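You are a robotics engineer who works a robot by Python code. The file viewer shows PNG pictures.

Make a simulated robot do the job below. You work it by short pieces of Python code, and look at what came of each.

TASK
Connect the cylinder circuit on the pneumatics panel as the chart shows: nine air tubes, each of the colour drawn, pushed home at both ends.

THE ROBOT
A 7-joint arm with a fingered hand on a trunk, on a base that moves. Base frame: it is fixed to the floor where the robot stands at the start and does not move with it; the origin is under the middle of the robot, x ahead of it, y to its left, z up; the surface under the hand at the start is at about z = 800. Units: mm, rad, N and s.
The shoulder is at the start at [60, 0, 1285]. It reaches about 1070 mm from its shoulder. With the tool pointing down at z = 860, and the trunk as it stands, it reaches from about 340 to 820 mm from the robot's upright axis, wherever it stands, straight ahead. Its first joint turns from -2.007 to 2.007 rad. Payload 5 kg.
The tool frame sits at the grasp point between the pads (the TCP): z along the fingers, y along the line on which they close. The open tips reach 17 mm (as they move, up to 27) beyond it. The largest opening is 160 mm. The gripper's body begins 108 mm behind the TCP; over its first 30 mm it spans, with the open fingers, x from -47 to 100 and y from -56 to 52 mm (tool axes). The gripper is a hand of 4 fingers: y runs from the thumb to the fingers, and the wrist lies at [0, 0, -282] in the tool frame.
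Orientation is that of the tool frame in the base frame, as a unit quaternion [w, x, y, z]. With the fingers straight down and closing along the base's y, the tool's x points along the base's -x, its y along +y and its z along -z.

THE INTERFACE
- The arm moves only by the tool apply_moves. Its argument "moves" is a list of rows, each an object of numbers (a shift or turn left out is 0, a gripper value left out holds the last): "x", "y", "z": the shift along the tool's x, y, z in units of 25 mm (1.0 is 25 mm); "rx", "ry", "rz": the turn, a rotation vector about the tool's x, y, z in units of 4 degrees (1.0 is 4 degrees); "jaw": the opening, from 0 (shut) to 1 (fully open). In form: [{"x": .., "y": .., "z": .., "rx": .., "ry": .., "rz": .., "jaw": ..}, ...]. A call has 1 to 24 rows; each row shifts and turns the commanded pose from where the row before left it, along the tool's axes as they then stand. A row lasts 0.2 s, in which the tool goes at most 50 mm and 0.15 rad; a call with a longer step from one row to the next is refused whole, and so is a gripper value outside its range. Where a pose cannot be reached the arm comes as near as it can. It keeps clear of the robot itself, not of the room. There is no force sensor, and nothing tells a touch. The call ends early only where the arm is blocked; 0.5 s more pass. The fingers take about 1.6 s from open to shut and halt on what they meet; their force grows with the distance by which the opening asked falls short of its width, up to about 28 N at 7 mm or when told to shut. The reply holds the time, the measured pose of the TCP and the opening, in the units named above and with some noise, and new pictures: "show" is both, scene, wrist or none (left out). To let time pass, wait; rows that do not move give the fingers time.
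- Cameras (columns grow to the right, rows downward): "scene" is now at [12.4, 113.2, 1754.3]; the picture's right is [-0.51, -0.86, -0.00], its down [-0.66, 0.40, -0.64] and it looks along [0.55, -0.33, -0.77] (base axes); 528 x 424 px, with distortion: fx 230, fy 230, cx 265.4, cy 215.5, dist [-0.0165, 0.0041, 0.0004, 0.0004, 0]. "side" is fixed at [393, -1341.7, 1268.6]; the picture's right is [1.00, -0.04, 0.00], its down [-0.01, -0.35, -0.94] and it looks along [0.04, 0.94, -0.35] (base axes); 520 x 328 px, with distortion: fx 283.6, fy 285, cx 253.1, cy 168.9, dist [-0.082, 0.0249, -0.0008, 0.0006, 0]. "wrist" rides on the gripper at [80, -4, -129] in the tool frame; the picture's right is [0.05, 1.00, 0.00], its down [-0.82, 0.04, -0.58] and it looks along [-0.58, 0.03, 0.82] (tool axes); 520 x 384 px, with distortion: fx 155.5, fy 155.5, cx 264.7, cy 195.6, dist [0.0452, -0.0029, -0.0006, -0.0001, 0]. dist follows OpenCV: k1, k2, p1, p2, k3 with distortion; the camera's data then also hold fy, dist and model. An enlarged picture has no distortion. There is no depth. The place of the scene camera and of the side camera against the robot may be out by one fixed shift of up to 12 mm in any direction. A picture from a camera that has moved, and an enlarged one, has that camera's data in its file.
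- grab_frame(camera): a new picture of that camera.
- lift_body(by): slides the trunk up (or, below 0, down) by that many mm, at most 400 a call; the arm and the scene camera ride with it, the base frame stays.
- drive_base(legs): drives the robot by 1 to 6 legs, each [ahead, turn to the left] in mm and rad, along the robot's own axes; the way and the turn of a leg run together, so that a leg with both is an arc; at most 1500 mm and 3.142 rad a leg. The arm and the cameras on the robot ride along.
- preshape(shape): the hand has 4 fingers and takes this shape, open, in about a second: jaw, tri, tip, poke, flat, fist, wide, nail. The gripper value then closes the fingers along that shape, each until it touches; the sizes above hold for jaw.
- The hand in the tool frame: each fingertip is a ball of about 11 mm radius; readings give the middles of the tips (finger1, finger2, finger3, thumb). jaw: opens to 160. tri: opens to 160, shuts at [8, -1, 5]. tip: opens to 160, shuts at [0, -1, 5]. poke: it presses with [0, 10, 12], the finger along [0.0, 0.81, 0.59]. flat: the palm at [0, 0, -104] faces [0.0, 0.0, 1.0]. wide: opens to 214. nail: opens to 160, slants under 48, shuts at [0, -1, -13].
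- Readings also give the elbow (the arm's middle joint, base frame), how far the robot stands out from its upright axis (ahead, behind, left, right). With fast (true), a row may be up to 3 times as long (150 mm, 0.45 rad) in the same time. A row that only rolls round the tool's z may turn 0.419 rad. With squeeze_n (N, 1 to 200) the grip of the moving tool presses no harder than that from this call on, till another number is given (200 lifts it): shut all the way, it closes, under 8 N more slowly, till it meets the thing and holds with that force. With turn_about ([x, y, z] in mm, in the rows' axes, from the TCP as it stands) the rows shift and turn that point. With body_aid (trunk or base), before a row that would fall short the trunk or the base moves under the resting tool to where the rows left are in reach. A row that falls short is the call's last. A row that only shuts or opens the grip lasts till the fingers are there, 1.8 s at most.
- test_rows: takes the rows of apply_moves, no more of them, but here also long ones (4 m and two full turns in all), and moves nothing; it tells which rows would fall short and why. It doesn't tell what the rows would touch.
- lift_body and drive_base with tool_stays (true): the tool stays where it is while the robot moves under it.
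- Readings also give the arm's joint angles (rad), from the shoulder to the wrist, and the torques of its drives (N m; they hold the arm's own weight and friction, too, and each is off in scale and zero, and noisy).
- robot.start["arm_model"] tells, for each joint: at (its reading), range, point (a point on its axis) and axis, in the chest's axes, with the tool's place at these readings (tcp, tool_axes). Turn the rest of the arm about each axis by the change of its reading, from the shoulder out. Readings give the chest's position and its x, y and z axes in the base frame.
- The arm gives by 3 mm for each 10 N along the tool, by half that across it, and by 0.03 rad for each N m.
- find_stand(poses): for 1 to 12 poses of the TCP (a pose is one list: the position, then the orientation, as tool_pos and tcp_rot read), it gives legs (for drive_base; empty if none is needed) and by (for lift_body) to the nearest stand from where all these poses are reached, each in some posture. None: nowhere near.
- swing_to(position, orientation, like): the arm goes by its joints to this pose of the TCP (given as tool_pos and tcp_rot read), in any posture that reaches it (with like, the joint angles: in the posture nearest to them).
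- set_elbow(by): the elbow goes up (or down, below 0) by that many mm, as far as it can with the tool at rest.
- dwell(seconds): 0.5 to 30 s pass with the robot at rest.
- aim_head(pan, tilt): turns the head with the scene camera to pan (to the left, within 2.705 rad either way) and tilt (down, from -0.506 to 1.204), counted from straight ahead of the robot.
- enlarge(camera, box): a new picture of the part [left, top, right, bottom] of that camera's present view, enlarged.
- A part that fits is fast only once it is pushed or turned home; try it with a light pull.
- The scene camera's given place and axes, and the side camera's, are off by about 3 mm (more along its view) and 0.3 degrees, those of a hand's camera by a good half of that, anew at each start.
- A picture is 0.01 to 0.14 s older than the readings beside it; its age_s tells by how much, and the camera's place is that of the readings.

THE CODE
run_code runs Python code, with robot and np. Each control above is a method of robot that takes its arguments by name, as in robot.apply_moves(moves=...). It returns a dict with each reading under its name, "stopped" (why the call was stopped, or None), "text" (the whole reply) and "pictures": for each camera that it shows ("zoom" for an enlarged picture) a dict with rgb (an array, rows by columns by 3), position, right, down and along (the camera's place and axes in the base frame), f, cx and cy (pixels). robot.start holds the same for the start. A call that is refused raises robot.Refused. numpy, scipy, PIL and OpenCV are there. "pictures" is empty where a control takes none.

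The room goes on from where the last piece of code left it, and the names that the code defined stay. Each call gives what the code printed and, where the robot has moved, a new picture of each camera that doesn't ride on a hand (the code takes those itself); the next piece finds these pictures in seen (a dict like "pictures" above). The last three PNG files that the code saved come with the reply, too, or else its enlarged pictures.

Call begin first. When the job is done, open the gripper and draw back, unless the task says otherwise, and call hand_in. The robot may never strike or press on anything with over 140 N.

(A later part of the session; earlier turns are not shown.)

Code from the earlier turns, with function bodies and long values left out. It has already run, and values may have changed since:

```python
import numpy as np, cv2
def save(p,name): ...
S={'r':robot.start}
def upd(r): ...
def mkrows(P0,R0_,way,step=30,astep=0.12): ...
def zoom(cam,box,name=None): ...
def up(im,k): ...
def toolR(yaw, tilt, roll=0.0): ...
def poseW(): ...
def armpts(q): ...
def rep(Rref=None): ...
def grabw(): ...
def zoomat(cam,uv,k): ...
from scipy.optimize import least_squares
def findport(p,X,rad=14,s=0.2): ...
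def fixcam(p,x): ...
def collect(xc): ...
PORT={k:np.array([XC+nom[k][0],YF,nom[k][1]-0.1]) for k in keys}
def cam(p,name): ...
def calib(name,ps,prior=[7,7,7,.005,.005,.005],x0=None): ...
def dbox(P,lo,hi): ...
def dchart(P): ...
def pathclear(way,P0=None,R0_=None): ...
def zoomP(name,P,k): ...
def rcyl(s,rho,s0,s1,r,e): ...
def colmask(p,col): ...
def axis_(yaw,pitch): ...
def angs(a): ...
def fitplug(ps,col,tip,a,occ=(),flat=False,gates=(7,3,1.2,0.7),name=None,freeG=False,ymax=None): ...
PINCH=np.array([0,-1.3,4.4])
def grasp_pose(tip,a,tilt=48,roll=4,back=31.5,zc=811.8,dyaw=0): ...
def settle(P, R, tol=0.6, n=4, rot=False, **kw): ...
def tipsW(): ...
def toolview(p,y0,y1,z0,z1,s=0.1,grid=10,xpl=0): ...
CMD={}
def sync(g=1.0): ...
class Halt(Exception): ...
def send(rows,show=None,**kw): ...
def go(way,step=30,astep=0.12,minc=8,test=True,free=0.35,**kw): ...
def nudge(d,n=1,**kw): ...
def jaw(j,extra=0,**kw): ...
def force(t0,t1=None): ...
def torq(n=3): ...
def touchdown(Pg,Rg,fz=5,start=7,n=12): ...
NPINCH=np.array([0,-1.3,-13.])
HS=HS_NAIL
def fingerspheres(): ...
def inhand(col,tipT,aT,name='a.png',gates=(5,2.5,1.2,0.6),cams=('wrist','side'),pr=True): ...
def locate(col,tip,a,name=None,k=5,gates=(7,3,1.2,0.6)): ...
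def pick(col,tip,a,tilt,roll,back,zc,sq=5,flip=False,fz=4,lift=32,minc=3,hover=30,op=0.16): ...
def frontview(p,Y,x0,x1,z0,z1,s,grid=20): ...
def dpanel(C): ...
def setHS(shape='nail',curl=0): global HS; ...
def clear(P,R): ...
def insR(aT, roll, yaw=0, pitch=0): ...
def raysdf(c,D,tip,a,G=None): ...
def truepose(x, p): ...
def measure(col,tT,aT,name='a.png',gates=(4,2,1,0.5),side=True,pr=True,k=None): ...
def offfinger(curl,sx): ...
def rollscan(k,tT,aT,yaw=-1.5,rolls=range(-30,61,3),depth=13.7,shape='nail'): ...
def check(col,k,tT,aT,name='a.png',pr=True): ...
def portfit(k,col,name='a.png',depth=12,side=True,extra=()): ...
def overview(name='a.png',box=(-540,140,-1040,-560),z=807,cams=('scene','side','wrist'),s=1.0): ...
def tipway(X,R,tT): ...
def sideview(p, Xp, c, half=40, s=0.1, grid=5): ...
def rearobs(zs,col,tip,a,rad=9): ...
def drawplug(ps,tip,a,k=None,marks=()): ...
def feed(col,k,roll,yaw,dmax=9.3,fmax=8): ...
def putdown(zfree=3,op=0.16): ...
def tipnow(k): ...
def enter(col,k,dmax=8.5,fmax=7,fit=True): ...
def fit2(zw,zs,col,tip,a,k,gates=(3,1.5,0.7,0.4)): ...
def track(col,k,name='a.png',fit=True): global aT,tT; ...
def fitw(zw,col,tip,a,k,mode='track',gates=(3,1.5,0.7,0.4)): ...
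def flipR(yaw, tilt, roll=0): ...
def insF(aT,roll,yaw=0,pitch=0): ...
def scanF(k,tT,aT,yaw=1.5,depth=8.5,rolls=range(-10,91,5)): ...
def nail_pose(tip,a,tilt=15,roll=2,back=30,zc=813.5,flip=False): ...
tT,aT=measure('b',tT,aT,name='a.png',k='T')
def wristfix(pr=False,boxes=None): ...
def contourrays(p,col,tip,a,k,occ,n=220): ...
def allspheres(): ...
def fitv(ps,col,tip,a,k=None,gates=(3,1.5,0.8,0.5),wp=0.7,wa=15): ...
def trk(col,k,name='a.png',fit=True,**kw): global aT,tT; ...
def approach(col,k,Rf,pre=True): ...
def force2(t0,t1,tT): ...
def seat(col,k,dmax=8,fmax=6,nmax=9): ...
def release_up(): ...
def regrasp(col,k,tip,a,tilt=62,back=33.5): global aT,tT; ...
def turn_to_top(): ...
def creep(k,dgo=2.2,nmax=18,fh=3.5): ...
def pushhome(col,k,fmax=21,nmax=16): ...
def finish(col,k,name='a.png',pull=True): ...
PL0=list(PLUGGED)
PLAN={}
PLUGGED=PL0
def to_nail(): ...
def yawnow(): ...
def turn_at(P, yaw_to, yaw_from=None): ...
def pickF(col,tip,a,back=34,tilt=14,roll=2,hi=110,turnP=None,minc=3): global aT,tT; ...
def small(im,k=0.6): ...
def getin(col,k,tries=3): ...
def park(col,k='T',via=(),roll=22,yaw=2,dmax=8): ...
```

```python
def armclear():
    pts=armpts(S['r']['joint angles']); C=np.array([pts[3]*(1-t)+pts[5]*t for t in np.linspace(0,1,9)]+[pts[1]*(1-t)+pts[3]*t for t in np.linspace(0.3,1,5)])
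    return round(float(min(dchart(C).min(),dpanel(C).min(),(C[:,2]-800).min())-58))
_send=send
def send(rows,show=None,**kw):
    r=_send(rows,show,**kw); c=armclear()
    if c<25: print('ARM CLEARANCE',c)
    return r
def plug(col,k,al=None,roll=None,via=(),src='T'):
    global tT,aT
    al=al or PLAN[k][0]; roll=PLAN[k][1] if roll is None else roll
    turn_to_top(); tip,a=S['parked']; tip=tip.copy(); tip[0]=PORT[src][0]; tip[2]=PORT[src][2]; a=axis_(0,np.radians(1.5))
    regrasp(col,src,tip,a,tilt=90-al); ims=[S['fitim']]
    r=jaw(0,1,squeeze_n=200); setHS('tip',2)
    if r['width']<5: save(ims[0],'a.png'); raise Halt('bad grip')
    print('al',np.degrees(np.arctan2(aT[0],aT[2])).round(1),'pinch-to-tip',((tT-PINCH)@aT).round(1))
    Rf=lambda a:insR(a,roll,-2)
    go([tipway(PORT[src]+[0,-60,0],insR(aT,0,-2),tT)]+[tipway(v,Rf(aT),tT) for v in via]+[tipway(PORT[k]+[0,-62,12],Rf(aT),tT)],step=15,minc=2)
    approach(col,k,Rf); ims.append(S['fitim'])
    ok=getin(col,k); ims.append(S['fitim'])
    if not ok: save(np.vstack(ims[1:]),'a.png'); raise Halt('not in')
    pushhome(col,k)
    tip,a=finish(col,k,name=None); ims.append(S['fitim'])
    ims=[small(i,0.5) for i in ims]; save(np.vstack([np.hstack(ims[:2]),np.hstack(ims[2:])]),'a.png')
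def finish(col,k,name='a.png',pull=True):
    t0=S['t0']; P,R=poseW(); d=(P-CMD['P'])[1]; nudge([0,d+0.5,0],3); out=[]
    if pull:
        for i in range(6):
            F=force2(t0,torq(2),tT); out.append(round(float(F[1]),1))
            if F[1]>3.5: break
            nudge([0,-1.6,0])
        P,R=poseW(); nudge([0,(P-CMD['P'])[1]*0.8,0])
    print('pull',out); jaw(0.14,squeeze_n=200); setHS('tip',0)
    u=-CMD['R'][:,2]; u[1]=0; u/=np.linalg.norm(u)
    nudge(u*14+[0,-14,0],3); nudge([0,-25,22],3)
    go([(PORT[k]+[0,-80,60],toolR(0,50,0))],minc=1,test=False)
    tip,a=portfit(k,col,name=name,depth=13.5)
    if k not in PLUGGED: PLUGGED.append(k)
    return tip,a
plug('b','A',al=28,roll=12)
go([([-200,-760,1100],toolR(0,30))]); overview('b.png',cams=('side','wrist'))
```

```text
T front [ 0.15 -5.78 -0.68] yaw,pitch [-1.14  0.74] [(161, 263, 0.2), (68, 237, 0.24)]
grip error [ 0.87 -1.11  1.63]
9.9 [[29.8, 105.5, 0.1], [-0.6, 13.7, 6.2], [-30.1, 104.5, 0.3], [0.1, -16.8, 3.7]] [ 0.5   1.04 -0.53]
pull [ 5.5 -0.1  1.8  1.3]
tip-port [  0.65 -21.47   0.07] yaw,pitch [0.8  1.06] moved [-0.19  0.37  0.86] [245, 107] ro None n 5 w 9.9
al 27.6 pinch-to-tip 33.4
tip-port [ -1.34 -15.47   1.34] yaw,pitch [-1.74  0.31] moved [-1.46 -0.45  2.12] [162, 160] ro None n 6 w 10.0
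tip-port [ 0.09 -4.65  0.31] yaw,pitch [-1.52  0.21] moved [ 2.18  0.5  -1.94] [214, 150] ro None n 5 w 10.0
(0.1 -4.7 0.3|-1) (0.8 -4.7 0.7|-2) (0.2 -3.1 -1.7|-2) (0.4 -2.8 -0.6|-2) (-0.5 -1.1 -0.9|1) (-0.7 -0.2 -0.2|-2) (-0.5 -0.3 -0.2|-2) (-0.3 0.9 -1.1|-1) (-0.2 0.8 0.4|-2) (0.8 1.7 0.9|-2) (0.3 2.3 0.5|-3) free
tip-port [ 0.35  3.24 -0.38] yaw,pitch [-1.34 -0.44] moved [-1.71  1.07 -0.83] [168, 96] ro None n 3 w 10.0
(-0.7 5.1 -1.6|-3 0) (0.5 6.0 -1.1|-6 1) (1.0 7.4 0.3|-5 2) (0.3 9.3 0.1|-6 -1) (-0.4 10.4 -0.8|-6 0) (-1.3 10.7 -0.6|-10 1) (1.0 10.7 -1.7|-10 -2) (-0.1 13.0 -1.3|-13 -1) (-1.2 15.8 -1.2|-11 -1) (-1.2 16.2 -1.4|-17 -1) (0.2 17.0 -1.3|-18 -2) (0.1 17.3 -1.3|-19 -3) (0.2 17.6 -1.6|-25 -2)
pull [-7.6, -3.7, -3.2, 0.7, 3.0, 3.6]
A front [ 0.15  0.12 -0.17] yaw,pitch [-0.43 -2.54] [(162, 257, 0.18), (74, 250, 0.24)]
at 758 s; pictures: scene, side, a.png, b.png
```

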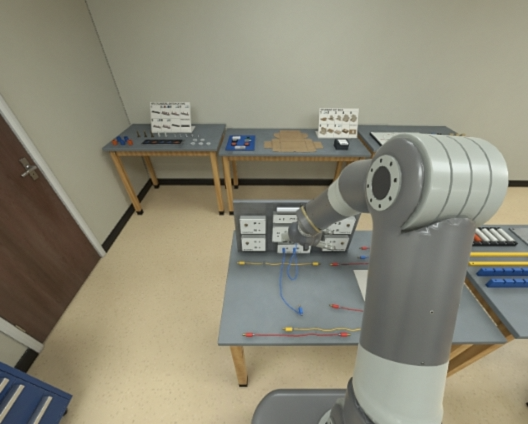

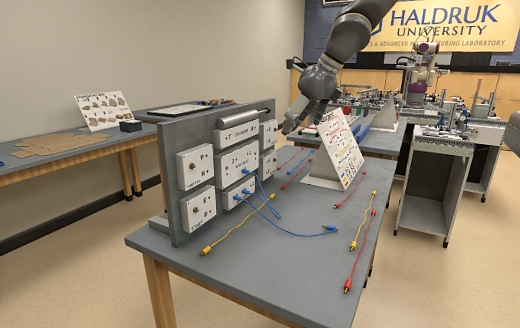

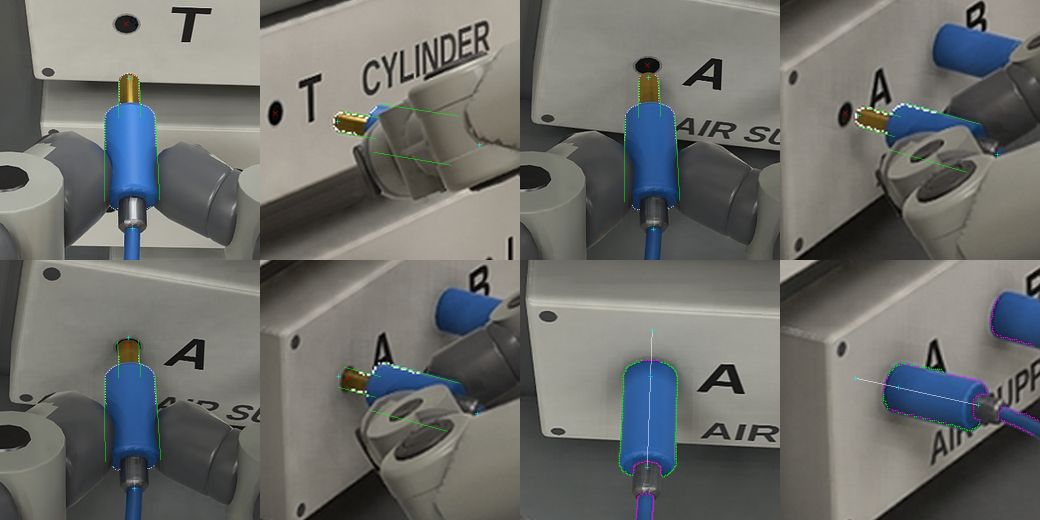

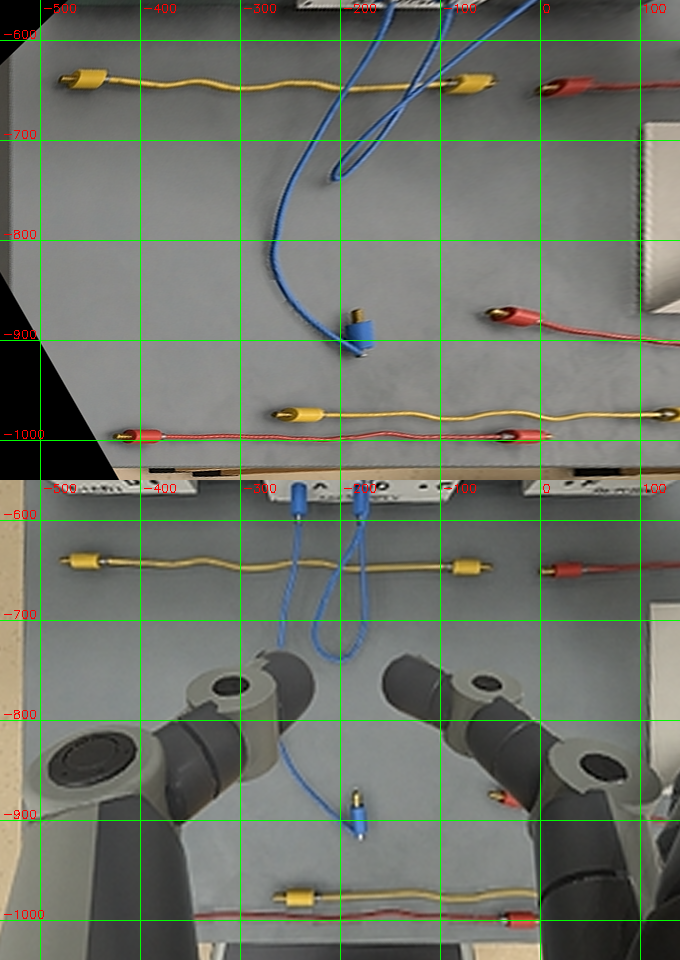

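```python
def relay(col,tip,a,way,back=24,flip=True,op=0.125,turnP=None,tilt=8,roll=2,minc=3,hi=110):
    # way: list of (tip position, plug yaw); the last one is where the plug is laid down
    global tT,aT
    psi=np.degrees(angs(a)[0]); ty=psi+(180 if flip else 0)
    if ty>315: ty-=360
    Pg,Rg=nail_pose(tip,a,tilt,roll,back,812.5,flip=flip); setHS('nail',0); print('clear',clear(Pg,Rg))
    if turnP is not False: turn_at(turnP if turnP is not None else [np.clip(Pg[0],-420,-60),np.clip(Pg[1],-900,-790),1020],ty)
    to_nail(); go([(Pg+[0,0,hi],Rg),(Pg+[0,0,55],Rg)],minc=minc)
    tip,a=locate(col,tip,a,gates=(9,4,1.5,0.6),name='b.png')
    tT,aT=pick(col,tip,a,tilt,roll,back,812.5,flip=flip,lift=16,op=op,minc=minc); setHS('nail',1)
    f=flipR if flip else toolR
    go([tipway(X,f(y,tilt,roll+2),tT) for X,y in way],step=15,astep=0.1,minc=min(minc,3))
    return putdown2()
def putdown2(op=0.16):
    P,R=poseW(); h=(P+R@NPINCH)[2]-817
    if h>0: nudge([0,0,-h],int(np.ceil(h/8)))
    t0=torq()
    for i in range(8):
        nudge([0,0,-1.5]); F=force(t0,torq(2))
        if F[2]>2.5: break
    P,R=poseW(); tip=P+R@tT; a=R@aT; tip[2]=807; a=axis_(angs(a)[0],0)
    nudge([0,0,1]); jaw(op,squeeze_n=200); nudge([0,0,48],4); setHS('nail',0); return tip,a
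tip,a=relay('b',np.array([-184,-869,807.]),axis_(np.radians(3),0),[([-165,-875,830],-30),([-150,-885,830],-70),([-150,-890,825],-85)])
tip,a=locate('b',tip,a,gates=(9,4,1.5,0.6),name='a.png')
```

```text
clear {'table': (-0.1, 0), 'panel': (256.3, 49), 'nuts': (282.7, 37), 'chart': (99.0, 0), 'plugs': (220.3, 49)}
located [-185.44 -867.9   807.  ] 6.6 [(100, 223, 0.13)]
located [-185.46 -868.46  806.99] 6.7 [(94, 223, 0.13)]
touch -1.2 [-0.37  0.64  0.22] [812.29 822.99 812.28] [-0.45 -0.14  4.32]
closed 11.5 [[29.7, 115.4, -6.4], [0.2, 15.2, -13.1], [-29.8, 104.4, 0.4], [-0.6, -17.9, -14.5]] [814.36 809.37 814.27] [-2.5  -0.67  3.52]
lifted 10.5 [[29.9, 107.4, -0.8], [-0.1, 15.6, -12.2], [-30.3, 101.2, 2.3], [-0.6, -17.9, -14.5]]
located [-159.17 -879.16  807.  ] -52.1 [(171, 257, 0.13)]
at 790 s; pictures: scene, side, b.png, a.png
```

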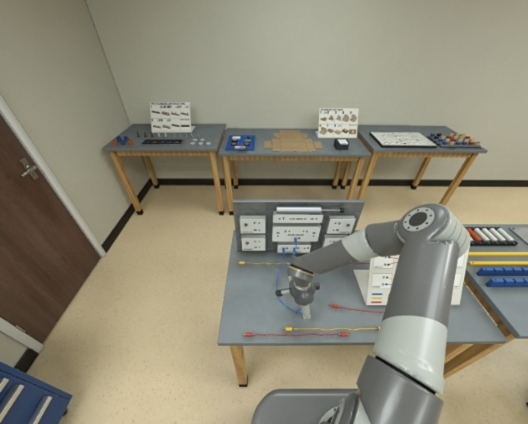

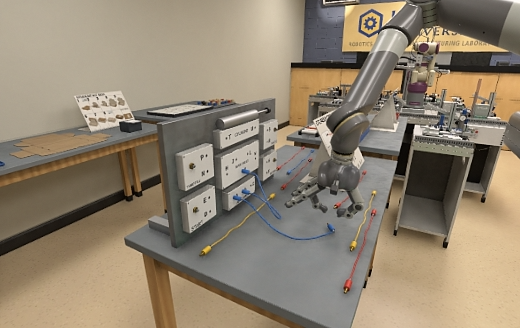

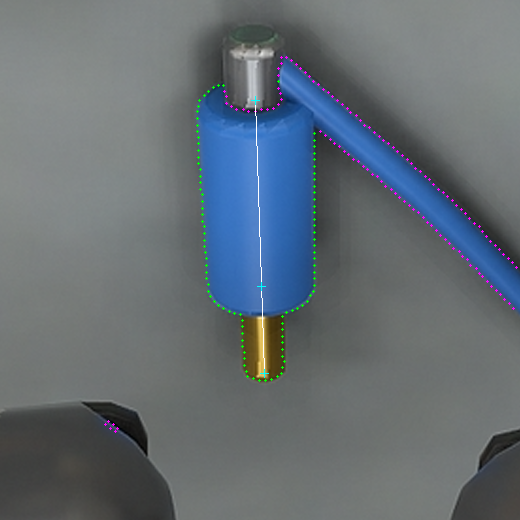

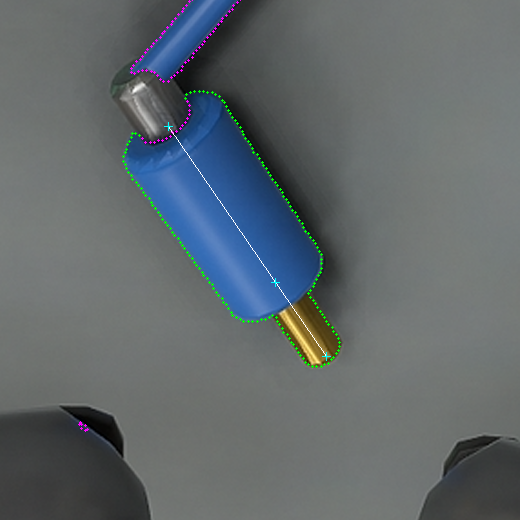

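```python
pickF('b',tip,a,turnP=False,hi=60)
park('b',via=[tipway([-200,-850,920],flipR(-35,14,2),tT),tipway([-260,-760,1020],flipR(-10,14,5),tT)])
```

```text
clear {'table': (-0.1, 0), 'panel': (186.7, 34), 'nuts': (248.6, 34), 'chart': (99.0, 0), 'plugs': (152.6, 34)}
located [-158.92 -879.03  807.  ] -52.0 [(144, 257, 0.12)]
located [-159.01 -877.25  807.  ] -51.9 [(126, 236, 0.11)]
touch -0.3 [-0.13  0.17  0.44] [812.22 826.35 813.16] [ 0.82 -0.43  4.48]
closed 7.2 [[29.6, 119.7, -11.1], [-0.4, 12.6, -11.9], [-30.5, 111.0, -4.0], [0.1, -18.3, -14.3]] [812.54 816.72 813.28] [-1.3   1.84  1.74]
lifted 6.8 [[29.8, 105.8, -0.9], [-0.4, 12.6, -11.9], [-30.2, 100.3, 2.3], [0.1, -18.3, -14.3]]
held w 5.4 tT [-30.89  -2.57   2.34] al 75.6 pinch-to-tip 33.7 [152] [ 0.51  1.08  0.68  2.12 -2.05  0.86  0.7 ]
tip-port [ -0.12 -42.13   0.05] yaw,pitch [ 2.29 -0.23] moved [-2.24 -1.4   2.57] [160, 80] ro 0.3 n 7 w 4.2
tip-port [  1.9  -15.64  -1.2 ] yaw,pitch [1.44 0.47] moved [ 1.16  2.01 -3.28] [154, 104] ro 4.9 n 6 w 4.2
tip-port [ 0.32 -4.57  0.37] yaw,pitch [ 1.64 -0.26] moved [-0.6  -1.6   2.73] [114, 77] ro 1.6 n 9 w 4.2
(0.3 -4.6 0.4|1) (-0.2 -3.0 2.3|0) (0.7 -3.6 0.9|1) (0.8 -3.1 0.6|0) (-1.5 -1.7 -0.2|-0) (0.5 -1.9 0.4|0) (-1.1 -0.4 -0.5|0) (-0.7 -0.6 -0.3|0) (1.7 -0.2 -1.4|-1) (0.5 0.7 0.6|1) (0.3 1.2 1.2|0) (0.3 1.4 1.2|-2) (0.9 2.7 -0.6|-2) free
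tip-port [1.71 2.76 0.04] yaw,pitch [-0.91  1.89] moved [0.34 0.87 0.44] [81, 103] ro 4.3 n 7 w 4.3
(0.3 4.1 0.6|-4 0) (0.6 4.9 0.1|-4 -1) (-0.8 7.5 -0.7|-3 -1) (-0.8 7.5 -0.7|-3 -0) (-0.6 7.8 -0.7|-5 -0)
tip-port [1.35 7.66 0.14] yaw,pitch [-2.1   1.23] moved [ 3.53 -0.56  2.09] [163, 94] ro 3.1 n 1 w 3.8
T front [-0.19 -5.35 -0.25] yaw,pitch [1.47 1.4 ] [(108, 236, 0.23), (68, 239, 0.22)]
at 826 s; pictures: scene, side, a.png
```

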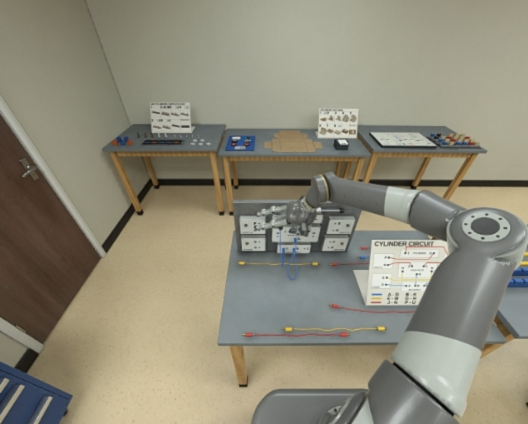

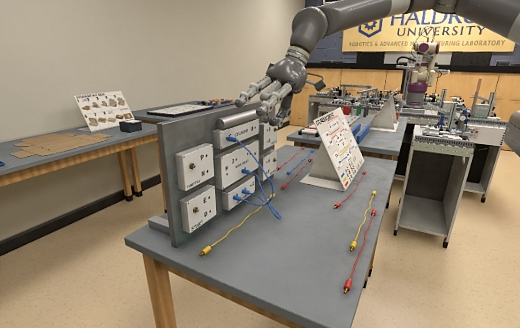

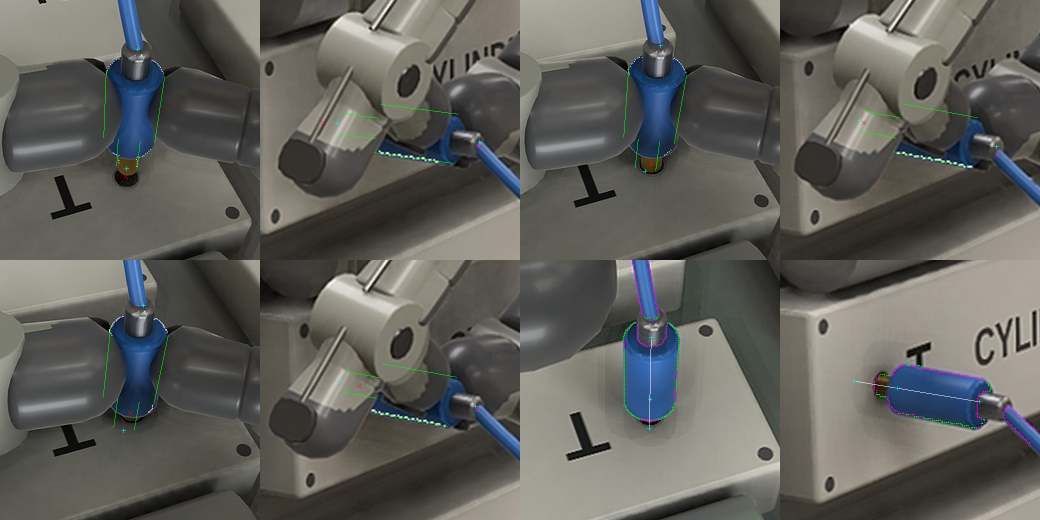

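```python
plug('b','D',al=26,roll=0,via=[PORT['D']+[0,-75,110]])
go([([-200,-760,1100],toolR(0,30))]); zs=zoomP('side',[-220,-700,900],2.5); save(zs,'b.png')
```

```text
T front [ 0.71 -6.15 -0.75] yaw,pitch [0.29 1.03] [(152, 262, 0.19), (80, 238, 0.23)]
grip error [ 0.55 -0.22  0.05]
9.1 [[29.6, 105.8, 0.4], [0.4, 13.2, 5.7], [-30.0, 102.4, 0.2], [-0.2, -17.2, 3.8]] [-0.34  0.82 -0.44]
pull [ 3.8  0.6  1.8 -1.5]
tip-port [ -0.1  -20.96  -0.33] yaw,pitch [ 1.57 -0.1 ] moved [-0.12  0.31  0.91] [232, 96] ro None n 5 w 9.4
al 24.6 pinch-to-tip 33.3
tip-port [ -1.29 -14.97  -1.56] yaw,pitch [-2.21  0.45] moved [-0.49 -0.9  -1.33] [217, 165] ro None n 5 w 8.5
tip-port [-0.73 -4.85 -0.62] yaw,pitch [-2.16  0.27] moved [-0.66  0.54  0.55] [204, 167] ro None n 5 w 8.5
(-0.7 -4.9 -0.6|-0) (-0.4 -1.9 -0.3|3) (0.2 -3.0 -0.4|-2) (0.2 -2.2 -1.1|-2) (-0.6 -0.6 1.0|1) (-0.6 -0.7 1.0|-0) (-0.1 -1.6 0.4|0) (0.8 0.8 -0.5|3) (-0.4 1.2 -1.0|0) (-0.6 3.3 1.1|0) free
tip-port [0.09 1.75 0.28] yaw,pitch [-1.79  0.6 ] moved [-0.1   0.05 -0.43] [153, 93] ro None n 3 w 8.5
(-0.8 2.0 -1.0|-1 -0) (-0.2 2.8 -0.7|-2 -0) (0.0 6.0 -0.6|-6 -0) (1.2 6.4 -0.6|-6 -1) (-0.4 7.7 0.3|-2 -3) (-0.5 7.4 -1.2|-7 -1) (-0.9 10.5 0.5|-8 -2) (0.5 13.0 0.0|-10 -2) (0.5 13.5 0.5|-9 -1) (0.6 13.9 0.2|-12 -1) (0.2 15.3 -1.2|-15 -1) (0.1 15.6 -1.2|-19 -2) (0.1 15.8 -1.2|-22 -2)
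pull [-4.4, -4.0, -1.1, 1.0, 6.4]
D front [ 0.14  0.44 -0.62] yaw,pitch [-0.93 -2.86] [(161, 272, 0.15), (93, 235, 0.19)]
STOPPED stopped in row 6: the arm was blocked; the commanded pose is now the measured one
time: 885.7
tool_pos: [424.0, -647.7, 1014.0]
tcp_rot: [-0.372, 0.212, 0.903, 0.037]
width: 22.9
shape: tip
fingertips: [[30.4, 125.1, -14.4], [-0.4, 20.9, 5.9], [-30.0, 123.8, -13.8], [0.0, -23.8, 4.1]]
joint angles: [-0.356, 0.689, -0.18, 2.042, -0.178, -0.428, 2.14]
joint torques: [3.63, -26.41, 
Traceback (most recent call last):
  File "code84", line 3, in <module>
    go([([-200,-760,1100],toolR(0,30))]); zs=zoomP('side',[-220,-700,900],2.5); save(zs,'b.png')
    ~~^^^^^^^^^^^^^^^^^^^^^^^^^^^^^^^^^^
  File "code31", line 29, in go
    r=send(mkrows(CMD['P'],CMD['R'],way,step,astep),**kw)
  File "code81", line 7, in send
    r=_send(rows,show,**kw); c=armclear()
  File "code31", line 20, in send
    print(r['text'][:300]); sync(); raise Halt()
                                    ^^^^^^^^^^^^
Halt
at 886 s; pictures: scene, side, a.png
```

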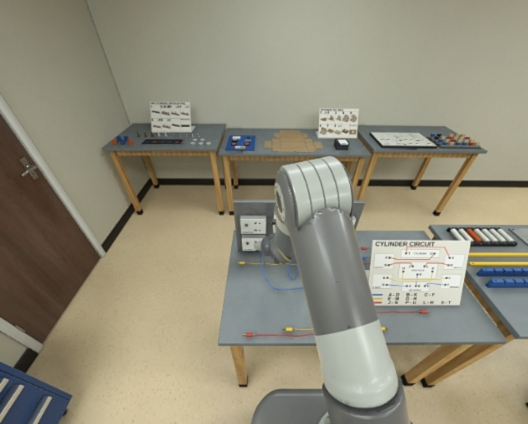

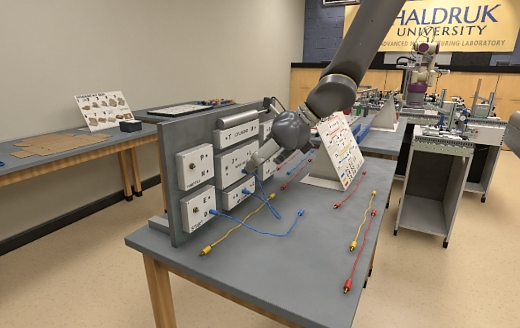

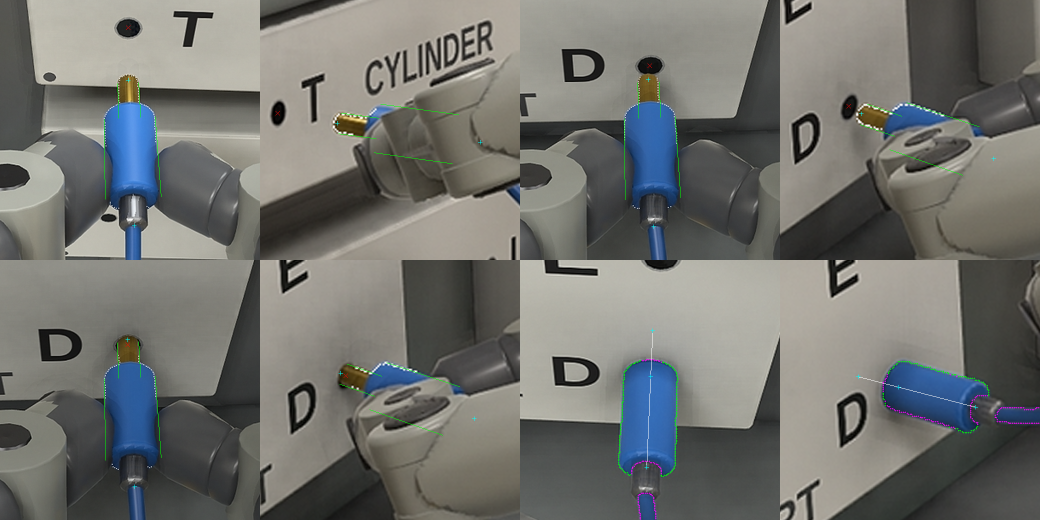

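```python
print(S['r']['text']); print(poseW()[0],tipsW())
zs=zoomP('side',[-200,-680,930],4); save(up(zs,2),'a.png')
save(up(zoom('wrist',[140,60,500,326]),2),'b.png')
```

```text
time: 885.7
tool_pos: [424.0, -647.7, 1014.0]
tcp_rot: [-0.372, 0.212, 0.903, 0.037]
width: 22.9
shape: tip
fingertips: [[30.4, 125.1, -14.4], [-0.4, 20.9, 5.9], [-30.0, 123.8, -13.8], [0.0, -23.8, 4.1]]
joint angles: [-0.356, 0.689, -0.18, 2.042, -0.178, -0.428, 2.14]
joint torques: [3.63, -26.41, -2.72, -9.36, -0.47, -1.41, 0.15]
elbow: [781.7, -813.5, 1560.5]
joints allow a turn about the tool's z of: [2.967, -5.236]
trunk travel left (down, up): [-894.0, 96.0]
robot x, y, heading: [1100.1, -909.7, 2.568]
stands out: [760.0, 302.0, 345.0, 345.0]
chest position: [1097.8, -912.9, 1284.6]
chest axes: [[-0.8411, 0.5409, -0.0012], [-0.5408, -0.8411, -0.0029], [-0.0025, -0.0018, 1.0]]
head pan, tilt: [0.002, 0.7]
stopped in row 6: the arm was blocked; the commanded pose is now the measured one
[-319.69 -705.04 1014.  ] [[-195.21 -675.23 1033.9 ]
 [-300.03 -698.44 1007.57]
 [-194.21 -718.81  992.07]
 [-343.82 -705.6  1013.21]]
at 886 s; pictures: a.png, b.png
```

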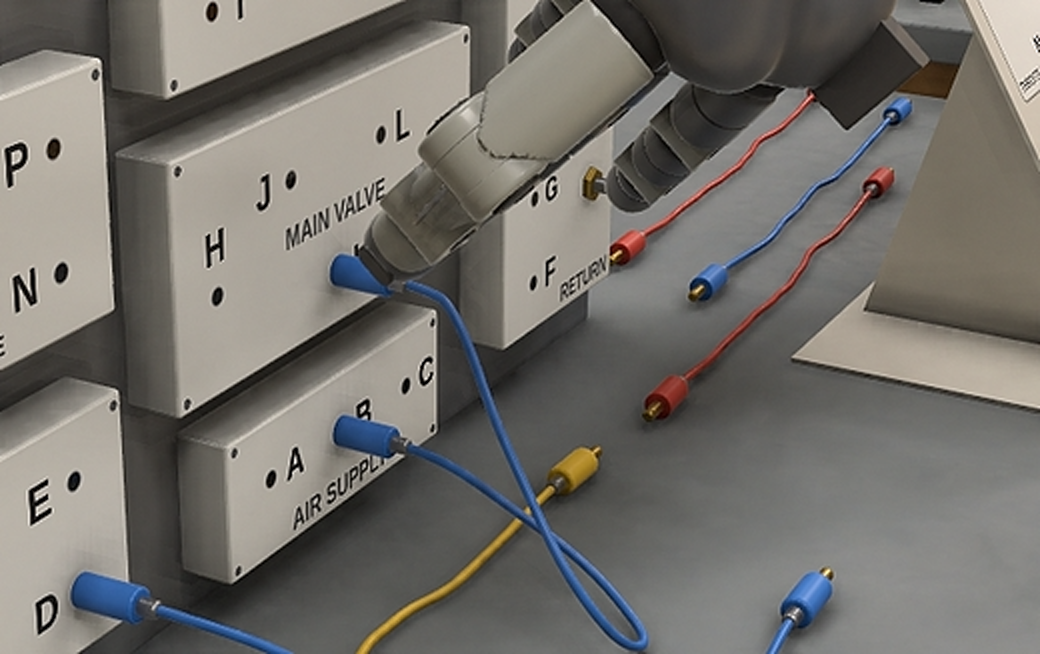

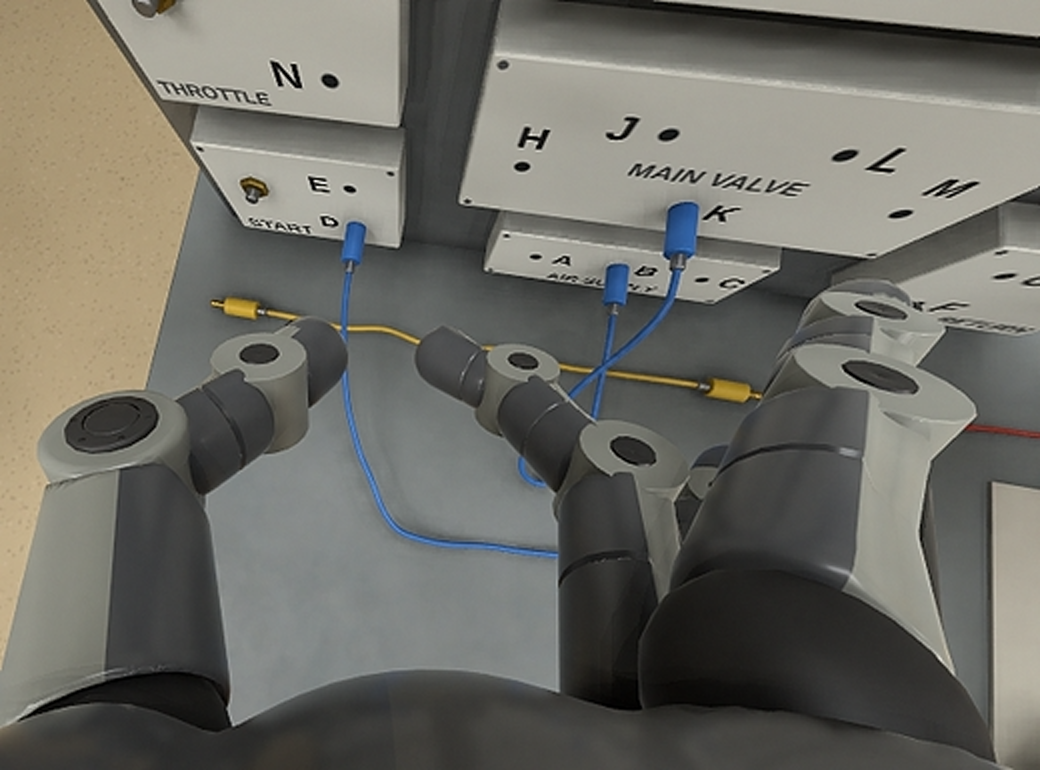

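```python
PLUGGED.remove('A'); sync()
def guarded(way,step=8,astep=0.05,minc=0,lim=4.6):
    way=[(np.array(P,float),R) for P,R in way]
    c=pathclear(way,CMD['P'],CMD['R'])
    if min(v[0] for v in c.values())<minc: raise RuntimeError('clearance %s'%c)
    rows=mkrows(CMD['P'],CMD['R'],way,step,astep); b=poseW()[0]-CMD['P']; b=np.clip(b,-1.5,1.5)*0.5; mx=0
    for i,w in enumerate(rows):
        send([w]); lag=poseW()[0]-CMD['P']-b
        if np.linalg.norm(lag)>lim:
            send([dict(),dict()]); lag=poseW()[0]-CMD['P']-b
            if np.linalg.norm(lag)>lim:
                print('DRAG',lag,'at',CMD['P'],'row',i,'of',len(rows)); nudge(lag); raise Halt('drag')
        mx=max(mx,np.linalg.norm(lag))
    sync(0.3); return mx
print(guarded([([-260,-740,1040],toolR(0,45))]))
def gaps(ks,name='a.png'):
    ims=[]
    for k,col in ks:
        zs=zoomP('side',PORT[k]+[0,-15,0],6); tip=PORT[k]+[0,13.7,0]; a=np.array([0,1.,0])
        c,D,pts=contourrays(zs,col,tip,a,None,[]); x=np.array([0,0,0.]); 
        f=lambda y,D_:raysdf(c,D_,PORT[k]+[0,y[0],0]+axis_(y[1],y[2])*13.7,axis_(y[1],y[2]))
        for g in (3,1.5,0.8,0.5):
            sel=np.abs(f(x,D))<g
            x=least_squares(lambda y:np.r_[f(y,D[sel]),y[1]*20,y[2]*5,y[0]*0.02],x,loss='soft_l1',f_scale=0.25,x_scale=[1,.04,.04]).x
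        print(k,'gap %.1f'%-x[0],int(sel.sum()),end=' | ')
        im=small(drawplug([zs],PORT[k]+[0,13.7,0],axis_(x[1],x[2])),0.4); cv2.putText(im,k,(4,20),0,0.7,(255,255,0),2); ims.append(im)
    print()
    while len(ims)%6: ims.append(np.zeros_like(ims[0]))
    save(np.vstack([np.hstack(ims[i:i+6]) for i in range(0,len(ims),6)]),name)
gaps([('D','b'),('B','b'),('K','b')])
overview('b.png',cams=('side','wrist'))
```

```text
DRAG [ 1.69 -2.42  4.2 ] at [-277.91 -729.51 1032.2 ] row 6 of 10
Traceback (most recent call last):
  File "code86", line 16, in <module>
    print(guarded([([-260,-740,1040],toolR(0,45))]))
          ~~~~~~~^^^^^^^^^^^^^^^^^^^^^^^^^^^^^^^^^^
  File "code86", line 13, in guarded
    print('DRAG',lag,'at',CMD['P'],'row',i,'of',len(rows)); nudge(lag); raise Halt('drag')
                                                                        ^^^^^^^^^^^^^^^^^^
Halt: drag
at 892 s; pictures: scene, side
```

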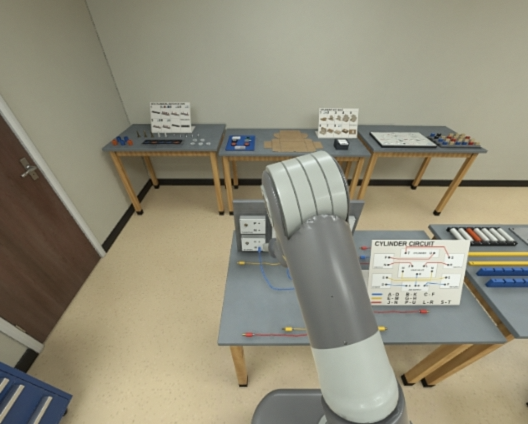

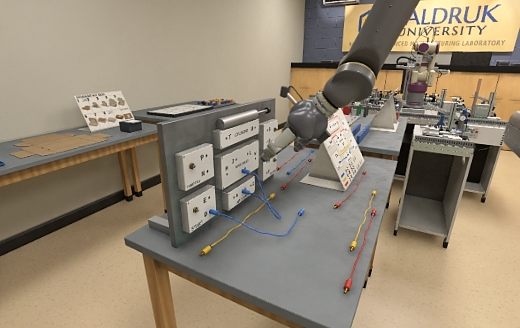

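```python
def guarded(way,step=8,astep=0.05,minc=0,lim=4.6):
    way=[(np.array(P,float),R) for P,R in way]
    c=pathclear(way,CMD['P'],CMD['R'])
    if min(v[0] for v in c.values())<minc: raise RuntimeError('clearance %s'%c)
    rows=mkrows(CMD['P'],CMD['R'],way,step,astep); b=np.clip(poseW()[0]-CMD['P'],-2,2)*0.6; mx=0
    for i,w in enumerate(rows):
        send([w]); lag=poseW()[0]-CMD['P']-b
        if np.linalg.norm(lag)>lim:
            send([dict(x=0.03),dict(x=-0.03)]); lag=poseW()[0]-CMD['P']-b
            if np.linalg.norm(lag)>lim:
                print('DRAG',lag,'at',CMD['P'],'row',i,'of',len(rows)); nudge(lag); raise Halt('drag')
        mx=max(mx,np.linalg.norm(lag)); b=b+np.clip(lag*0.2,-0.25,0.25)
    CMD['P']=CMD['P']+b*0.8; sync(0.1); return round(float(mx),1)
sync()
for i in range(4): nudge([0,0,2]); sync(0.4); print(poseW()[0]-CMD['P'],S['r']['chest position'])
print(guarded([([-260,-740,1050],toolR(0,45))]))
def gaps(ks,name='a.png'):
    ims=[]
    for k,col in ks:
        zs=zoomP('side',PORT[k]+[0,-15,0],6); tip=PORT[k]+[0,13.7,0]; a=np.array([0,1.,0])
        c,D,pts=contourrays(zs,col,tip,a,None,[]); x=np.array([0,0,0.]); 
        f=lambda y,D_:raysdf(c,D_,PORT[k]+[0,y[0],0]+axis_(y[1],y[2])*13.7,axis_(y[1],y[2]))
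        for g in (3,1.5,0.8,0.5):
            sel=np.abs(f(x,D))<g
            x=least_squares(lambda y:np.r_[f(y,D[sel]),y[1]*20,y[2]*5,y[0]*0.02],x,loss='soft_l1',f_scale=0.25,x_scale=[1,.04,.04]).x
        print(k,'gap %.1f'%-x[0],int(sel.sum()),end=' | ')
        im=small(drawplug([zs],PORT[k]+[0,13.7,0],axis_(x[1],x[2])),0.4); cv2.putText(im,k,(4,20),0,0.7,(255,255,0),2); ims.append(im)
    print()
    while len(ims)%6: ims.append(np.zeros_like(ims[0]))
    save(np.vstack([np.hstack(ims[i:i+6]) for i in range(0,len(ims),6)]),name)
gaps([('D','b'),('B','b'),('K','b')])
overview('b.png',cams=('side','wrist'))
```

```text
[ 1.04  0.16 -1.02] [1099.6, -910.4, 1284.5]
[ 0.12  0.21 -1.15] [1099.8, -910.4, 1284.5]
[ 1.27 -0.19 -0.27] [1099.8, -910.3, 1284.5]
[ 0.4   0.01 -0.1 ] [1099.8, -910.4, 1284.5]
2.0
D gap 1.1 225 | B gap 1.1 186 | K gap 0.6 186 |
at 895 s; pictures: scene, side, a.png, b.png
```

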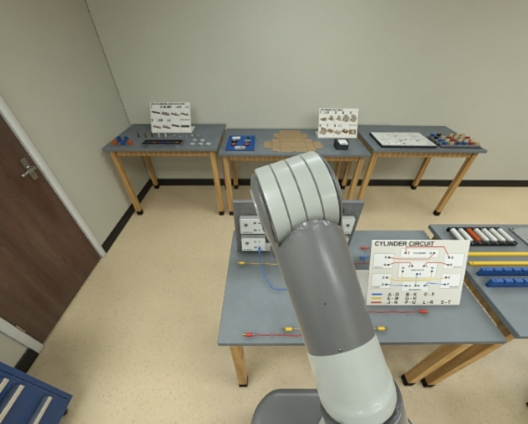

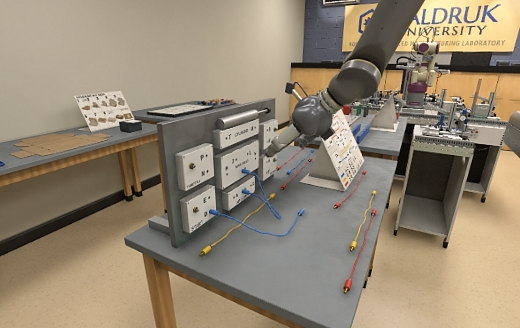

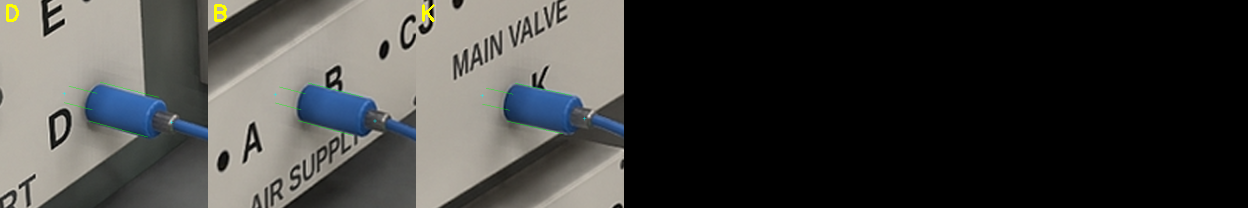

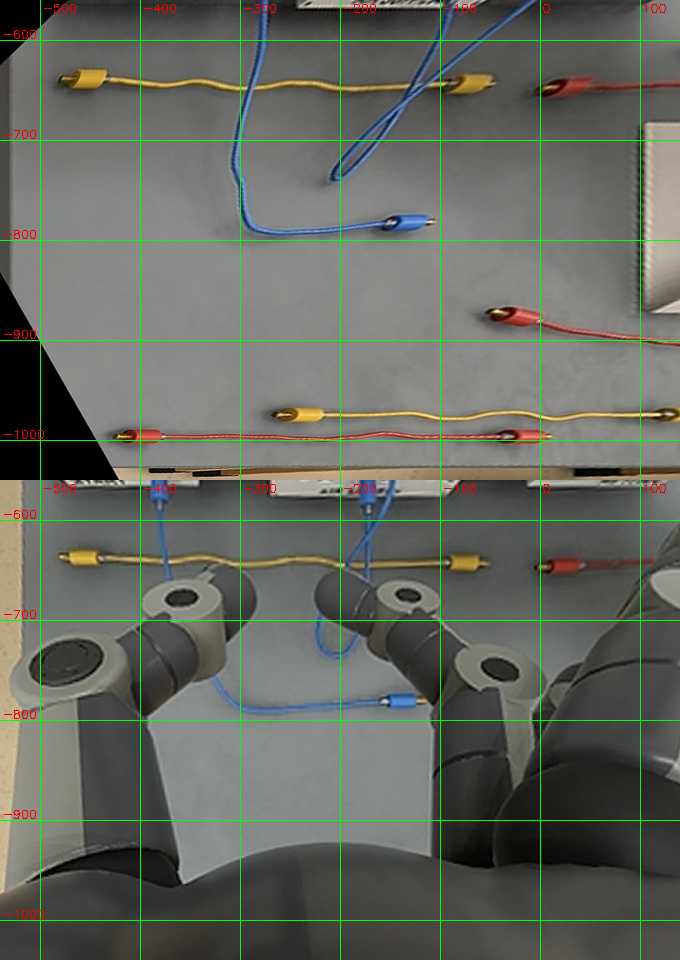

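```python
go([(PORT['D']+[0,-85,85],toolR(0,50,0))]); portfit('D','b',name=None,depth=13.5); gaps([('D','b')],name='b.png')
go([(PORT['B']+[0,-105,150],toolR(0,50,0))]); portfit('K','b',name=None,depth=13.5); portfit('B','b',name=None,depth=13.5)
go([([-220,-800,1050],toolR(0,20))])
pickF('b',np.array([-108,-782,807.]),axis_(np.radians(-88),0),turnP=[-200,-820,1040])
park('b',via=[tipway([-150,-800,930],flipR(-55,14,2),tT),tipway([-250,-760,1030],flipR(-10,14,5),tT)])
```

```text
D front [ 0.34 -0.09 -0.57] yaw,pitch [ 1.47 -1.57] [(145, 250, 0.13), (97, 232, 0.18)]
D gap 1.0 221 | 
K front [ 0.24  0.35 -0.11] yaw,pitch [-1.17 -0.37] [(131, 243, 0.21), (132, 400, 0.24)]
B front [0.23 0.08 0.09] yaw,pitch [-0.21  0.54] [(102, 281, 0.18), (129, 387, 0.2)]
clear {'table': (-0.1, 0), 'panel': (60.1, 34), 'nuts': (174.4, 37), 'chart': (99.0, 0), 'plugs': (42.6, 21)}
located [-108.7  -782.56  807.  ] -88.6 [(147, 226, 0.13)]
located [-107.13 -780.18  807.  ] -88.5 [(151, 263, 0.12)]
touch -3.8 [-1.24 -0.56 -0.25] [811.95 822.38 812.36] [ 1.24 -1.06  7.75]
closed 9.7 [[30.0, 123.0, -13.1], [0.0, 12.3, -12.0], [-30.3, 119.9, -11.0], [-0.3, -18.5, -15.1]] [810.98 821.16 812.96] [ 0.17 -0.44  4.62]
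lifted 7.8 [[29.7, 107.9, -2.6], [0.0, 12.3, -12.0], [-30.4, 107.1, -1.9], [-0.4, -19.8, -14.2]]
held w 4.4 tT [-32.46  -3.86  -0.29] al 77.3 pinch-to-tip 34.2 [127] [ 0.18  1.09  0.32  1.62 -1.17  0.75  0.6 ]
tip-port [ -1.63 -41.99   0.44] yaw,pitch [-1.84 -1.12] moved [-2.66 -0.87 -0.93] [156, 130] ro 3.3 n 7 w 3.8
tip-port [  0.82 -14.95  -0.96] yaw,pitch [ 1.98 -0.45] moved [0.53 0.99 0.86] [156, 91] ro 1.5 n 8 w 3.8
tip-port [-0.25 -4.29 -0.32] yaw,pitch [1.48 0.03] moved [ 0.61 -1.6   0.66] [128, 98] ro 1.2 n 9 w 3.8
(-0.3 -4.3 -0.3|1) (0.4 -4.4 1.7|1) (0.7 -4.4 1.5|-0) (0.6 -2.4 -1.6|1) (-0.7 -0.8 -0.3|1) (-0.1 -0.9 -0.1|0) (1.0 0.1 -0.2|1) (-0.6 1.7 -0.5|-0) (0.2 2.3 -2.2|-1) free
tip-port [ 0.97  1.55 -0.37] yaw,pitch [-1.42  0.51] moved [0.31 1.03 0.17] [86, 82] ro 2.4 n 9 w 3.9
(0.4 3.9 2.2|-1 -0) (0.2 2.9 0.3|-3 -1) (0.6 5.1 1.0|-3 0) (-1.1 6.5 0.7|-3 -1) (-1.1 6.8 0.6|-7 -1)
tip-port [1.61 7.66 0.16] yaw,pitch [-2.97  2.07] moved [0.78 0.29 1.02] [87, 112] ro 1.0 n 6 w 2.9
T front [-0.5  -5.65 -0.05] yaw,pitch [0.74 1.68] [(81, 236, 0.2), (73, 241, 0.22)]
at 945 s; pictures: scene, side, b.png, a.png
```

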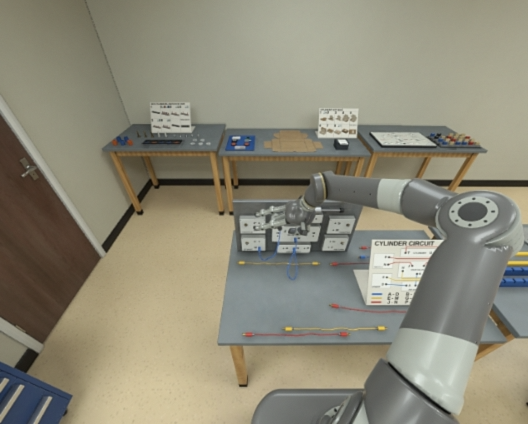

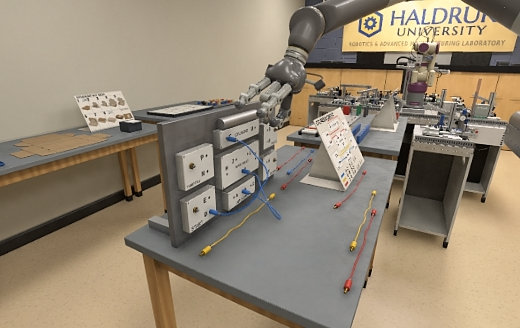

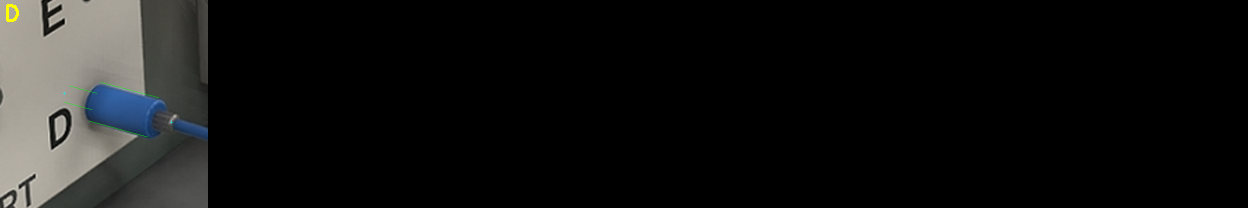

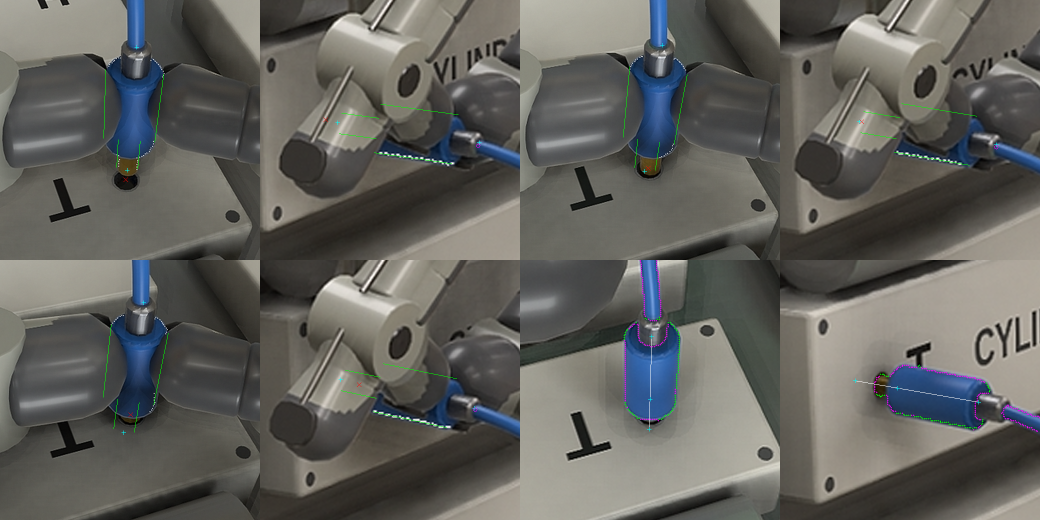

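```python
def finish(col,k,name='a.png',pull=True):
    t0=S['t0']; P,R=poseW(); d=(P-CMD['P'])[1]; nudge([0,d+0.5,0],3); out=[]
    if pull:
        for i in range(6):
            F=force2(t0,torq(2),tT); out.append(round(float(F[1]),1))
            if F[1]>3.5: break
            nudge([0,-1.6,0])
        P,R=poseW(); nudge([0,(P-CMD['P'])[1]*0.8,0])
    print('pull',out); jaw(0.14,squeeze_n=200); setHS('tip',0)
    u=-CMD['R'][:,2]; u[1]=0; u/=np.linalg.norm(u)
    if k not in PLUGGED: PLUGGED.append(k)
    P1=CMD['P']+u*12+[0,-14,0]; P2=P1+[0,-40,16]; P3=np.array([P2[0],P2[1]-10,max(P2[2]+45,min(P2[2]+130,1010))])
    PL=list(PLUGGED); PLUGGED.remove(k)
    try: m=guarded([(P1,CMD['R']),(P2,CMD['R']),(P3,toolR(0,55,0))],minc=-5)
    finally: PLUGGED[:]=PL
    print('retreat lag',m)
    return portfit(k,col,name=name,depth=13.5)
def approach(col,k,Rf,pre=True):
    Ri=Rf(aT); Pi=PORT[k]-Ri@tT
    if pre: guarded([(Pi+[0,-40,0],Ri),(Pi+[0,-14,0],Ri)],minc=-1)
    e=trk(col,k,name=None); b=S['true'][0]-CMD['P']
    Ri=S['rR'].T@Rf(aT); Pi=PORT[k]-Rf(aT)@tT
    go([(Pi+[0,-4.5,0]-(0.5*(b-S['rb'])+S['rb']),Ri)],step=6,minc=-5,test=False,free=0); S['t0']=torq()
    return trk(col,k)
def plug(col,k,al=None,roll=None,via=(),src='T'):
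    global tT,aT
    al=al or PLAN[k][0]; roll=PLAN[k][1] if roll is None else roll
    turn_to_top(); tip,a=S['parked']; tip=tip.copy(); tip[0]=PORT[src][0]; tip[2]=PORT[src][2]; a=axis_(0,np.radians(1.5))
    regrasp(col,src,tip,a,tilt=90-al); S['ims']=[S['fitim']]
    r=jaw(0,1,squeeze_n=200); setHS('tip',2)
    if r['width']<5: save(S['ims'][0],'a.png'); raise Halt('bad grip')
    print('al',np.degrees(np.arctan2(aT[0],aT[2])).round(1),'pinch-to-tip',((tT-PINCH)@aT).round(1))
    plug2(col,k,roll,via,src)
def plug2(col,k,roll,via=(),src='T'):
    Rf=lambda a:insR(a,roll,-2); ims=S['ims'][:1]
    top=PORT[k]+[0,-60,0]; top[2]=max(top[2]+30,min(top[2]+130,1040))
    way=([tipway(PORT[src]+[0,-55,0],insR(aT,0,-2),tT)] if src else [])+[tipway(v,Rf(aT),tT) for v in via]+[tipway(top,Rf(aT),tT),tipway(PORT[k]+[0,-55,8],Rf(aT),tT)]
    print('carry lag',guarded(way,step=10,minc=1))
    approach(col,k,Rf); ims.append(S['fitim'])
    ok=getin(col,k); ims.append(S['fitim'])
    if not ok: save(np.vstack(ims[1:]),'a.png'); raise Halt('not in')
    pushhome(col,k)
    tip,a=finish(col,k,name=None); ims.append(S['fitim'])
    ims=[small(i,0.5) for i in ims]; save(np.vstack([np.hstack(ims[:2]),np.hstack(ims[2:])]),'a.png')
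plug('b','A',al=28,roll=12)
zs=zoomP('side',[-220,-700,920],2.5); save(zs,'b.png')
```

```text
T front [ 0.45 -6.21 -0.51] yaw,pitch [-0.26  1.22] [(154, 264, 0.19), (87, 236, 0.22)]
grip error [-0.97 -0.64  2.66]
10.2 [[30.1, 110.0, -2.7], [-0.4, 15.0, 5.3], [-29.8, 104.4, 0.5], [0.2, -15.1, 4.3]] [-0.6   0.52  0.56]
pull [ 6.5  0.  -0.8  1. ]
tip-port [ -0.32 -20.58   1.23] yaw,pitch [1.49 0.18] moved [-0.92  0.16 -0.39] [166, 82] ro None n 5 w 10.3
al 26.8 pinch-to-tip 33.2
carry lag 2.2
tip-port [ -0.21 -15.3   -0.13] yaw,pitch [-1.28  1.51] moved [ 0.26 -0.78 -1.22] [162, 151] ro None n 5 w 10.3
tip-port [ 0.02 -4.58  1.59] yaw,pitch [-1.86  0.32] moved [-0.44  1.53  1.97] [140, 160] ro None n 3 w 10.3
(0.0 -4.6 1.6|-2) (-0.6 -2.5 1.0|1) (-0.1 -2.1 2.2|4) (-1.0 -1.7 0.1|-0) (0.1 0.3 0.1|-0) (-0.5 0.5 -0.3|1) (-0.6 0.4 -0.3|2) (0.4 2.7 0.6|3) free
tip-port [-0.24  2.63 -0.2 ] yaw,pitch [1.25 2.48] moved [-1.11 -1.19 -0.64] [189, 99] ro None n 2 w 10.3
(0.3 4.1 -0.4|-1 -0) (0.1 5.2 -1.9|1 -1) (-0.1 7.9 -1.1|1 -3) (-0.1 8.0 -1.7|-3 -0) (-0.0 9.0 -0.4|-6 -1) (0.1 9.6 -0.4|-8 -1) (0.1 10.4 -0.2|-9 -3) (0.6 14.2 -0.6|-8 -2) (0.1 15.9 0.1|-9 -3) (-0.0 16.2 -0.0|-15 -1) (-0.1 16.4 -0.2|-15 -1) (-0.0 14.7 -1.3|-17 -3) (-0.2 15.1 -1.4|-23 -3)
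pull [-4.4, -1.2, 2.8, 6.8]
retreat lag 1.8
A front [ 0.16  0.02 -0.05] yaw,pitch [-1.37 -1.73] [(142, 260, 0.17), (70, 248, 0.23)]
at 1027 s; pictures: scene, side, a.png, b.png
```

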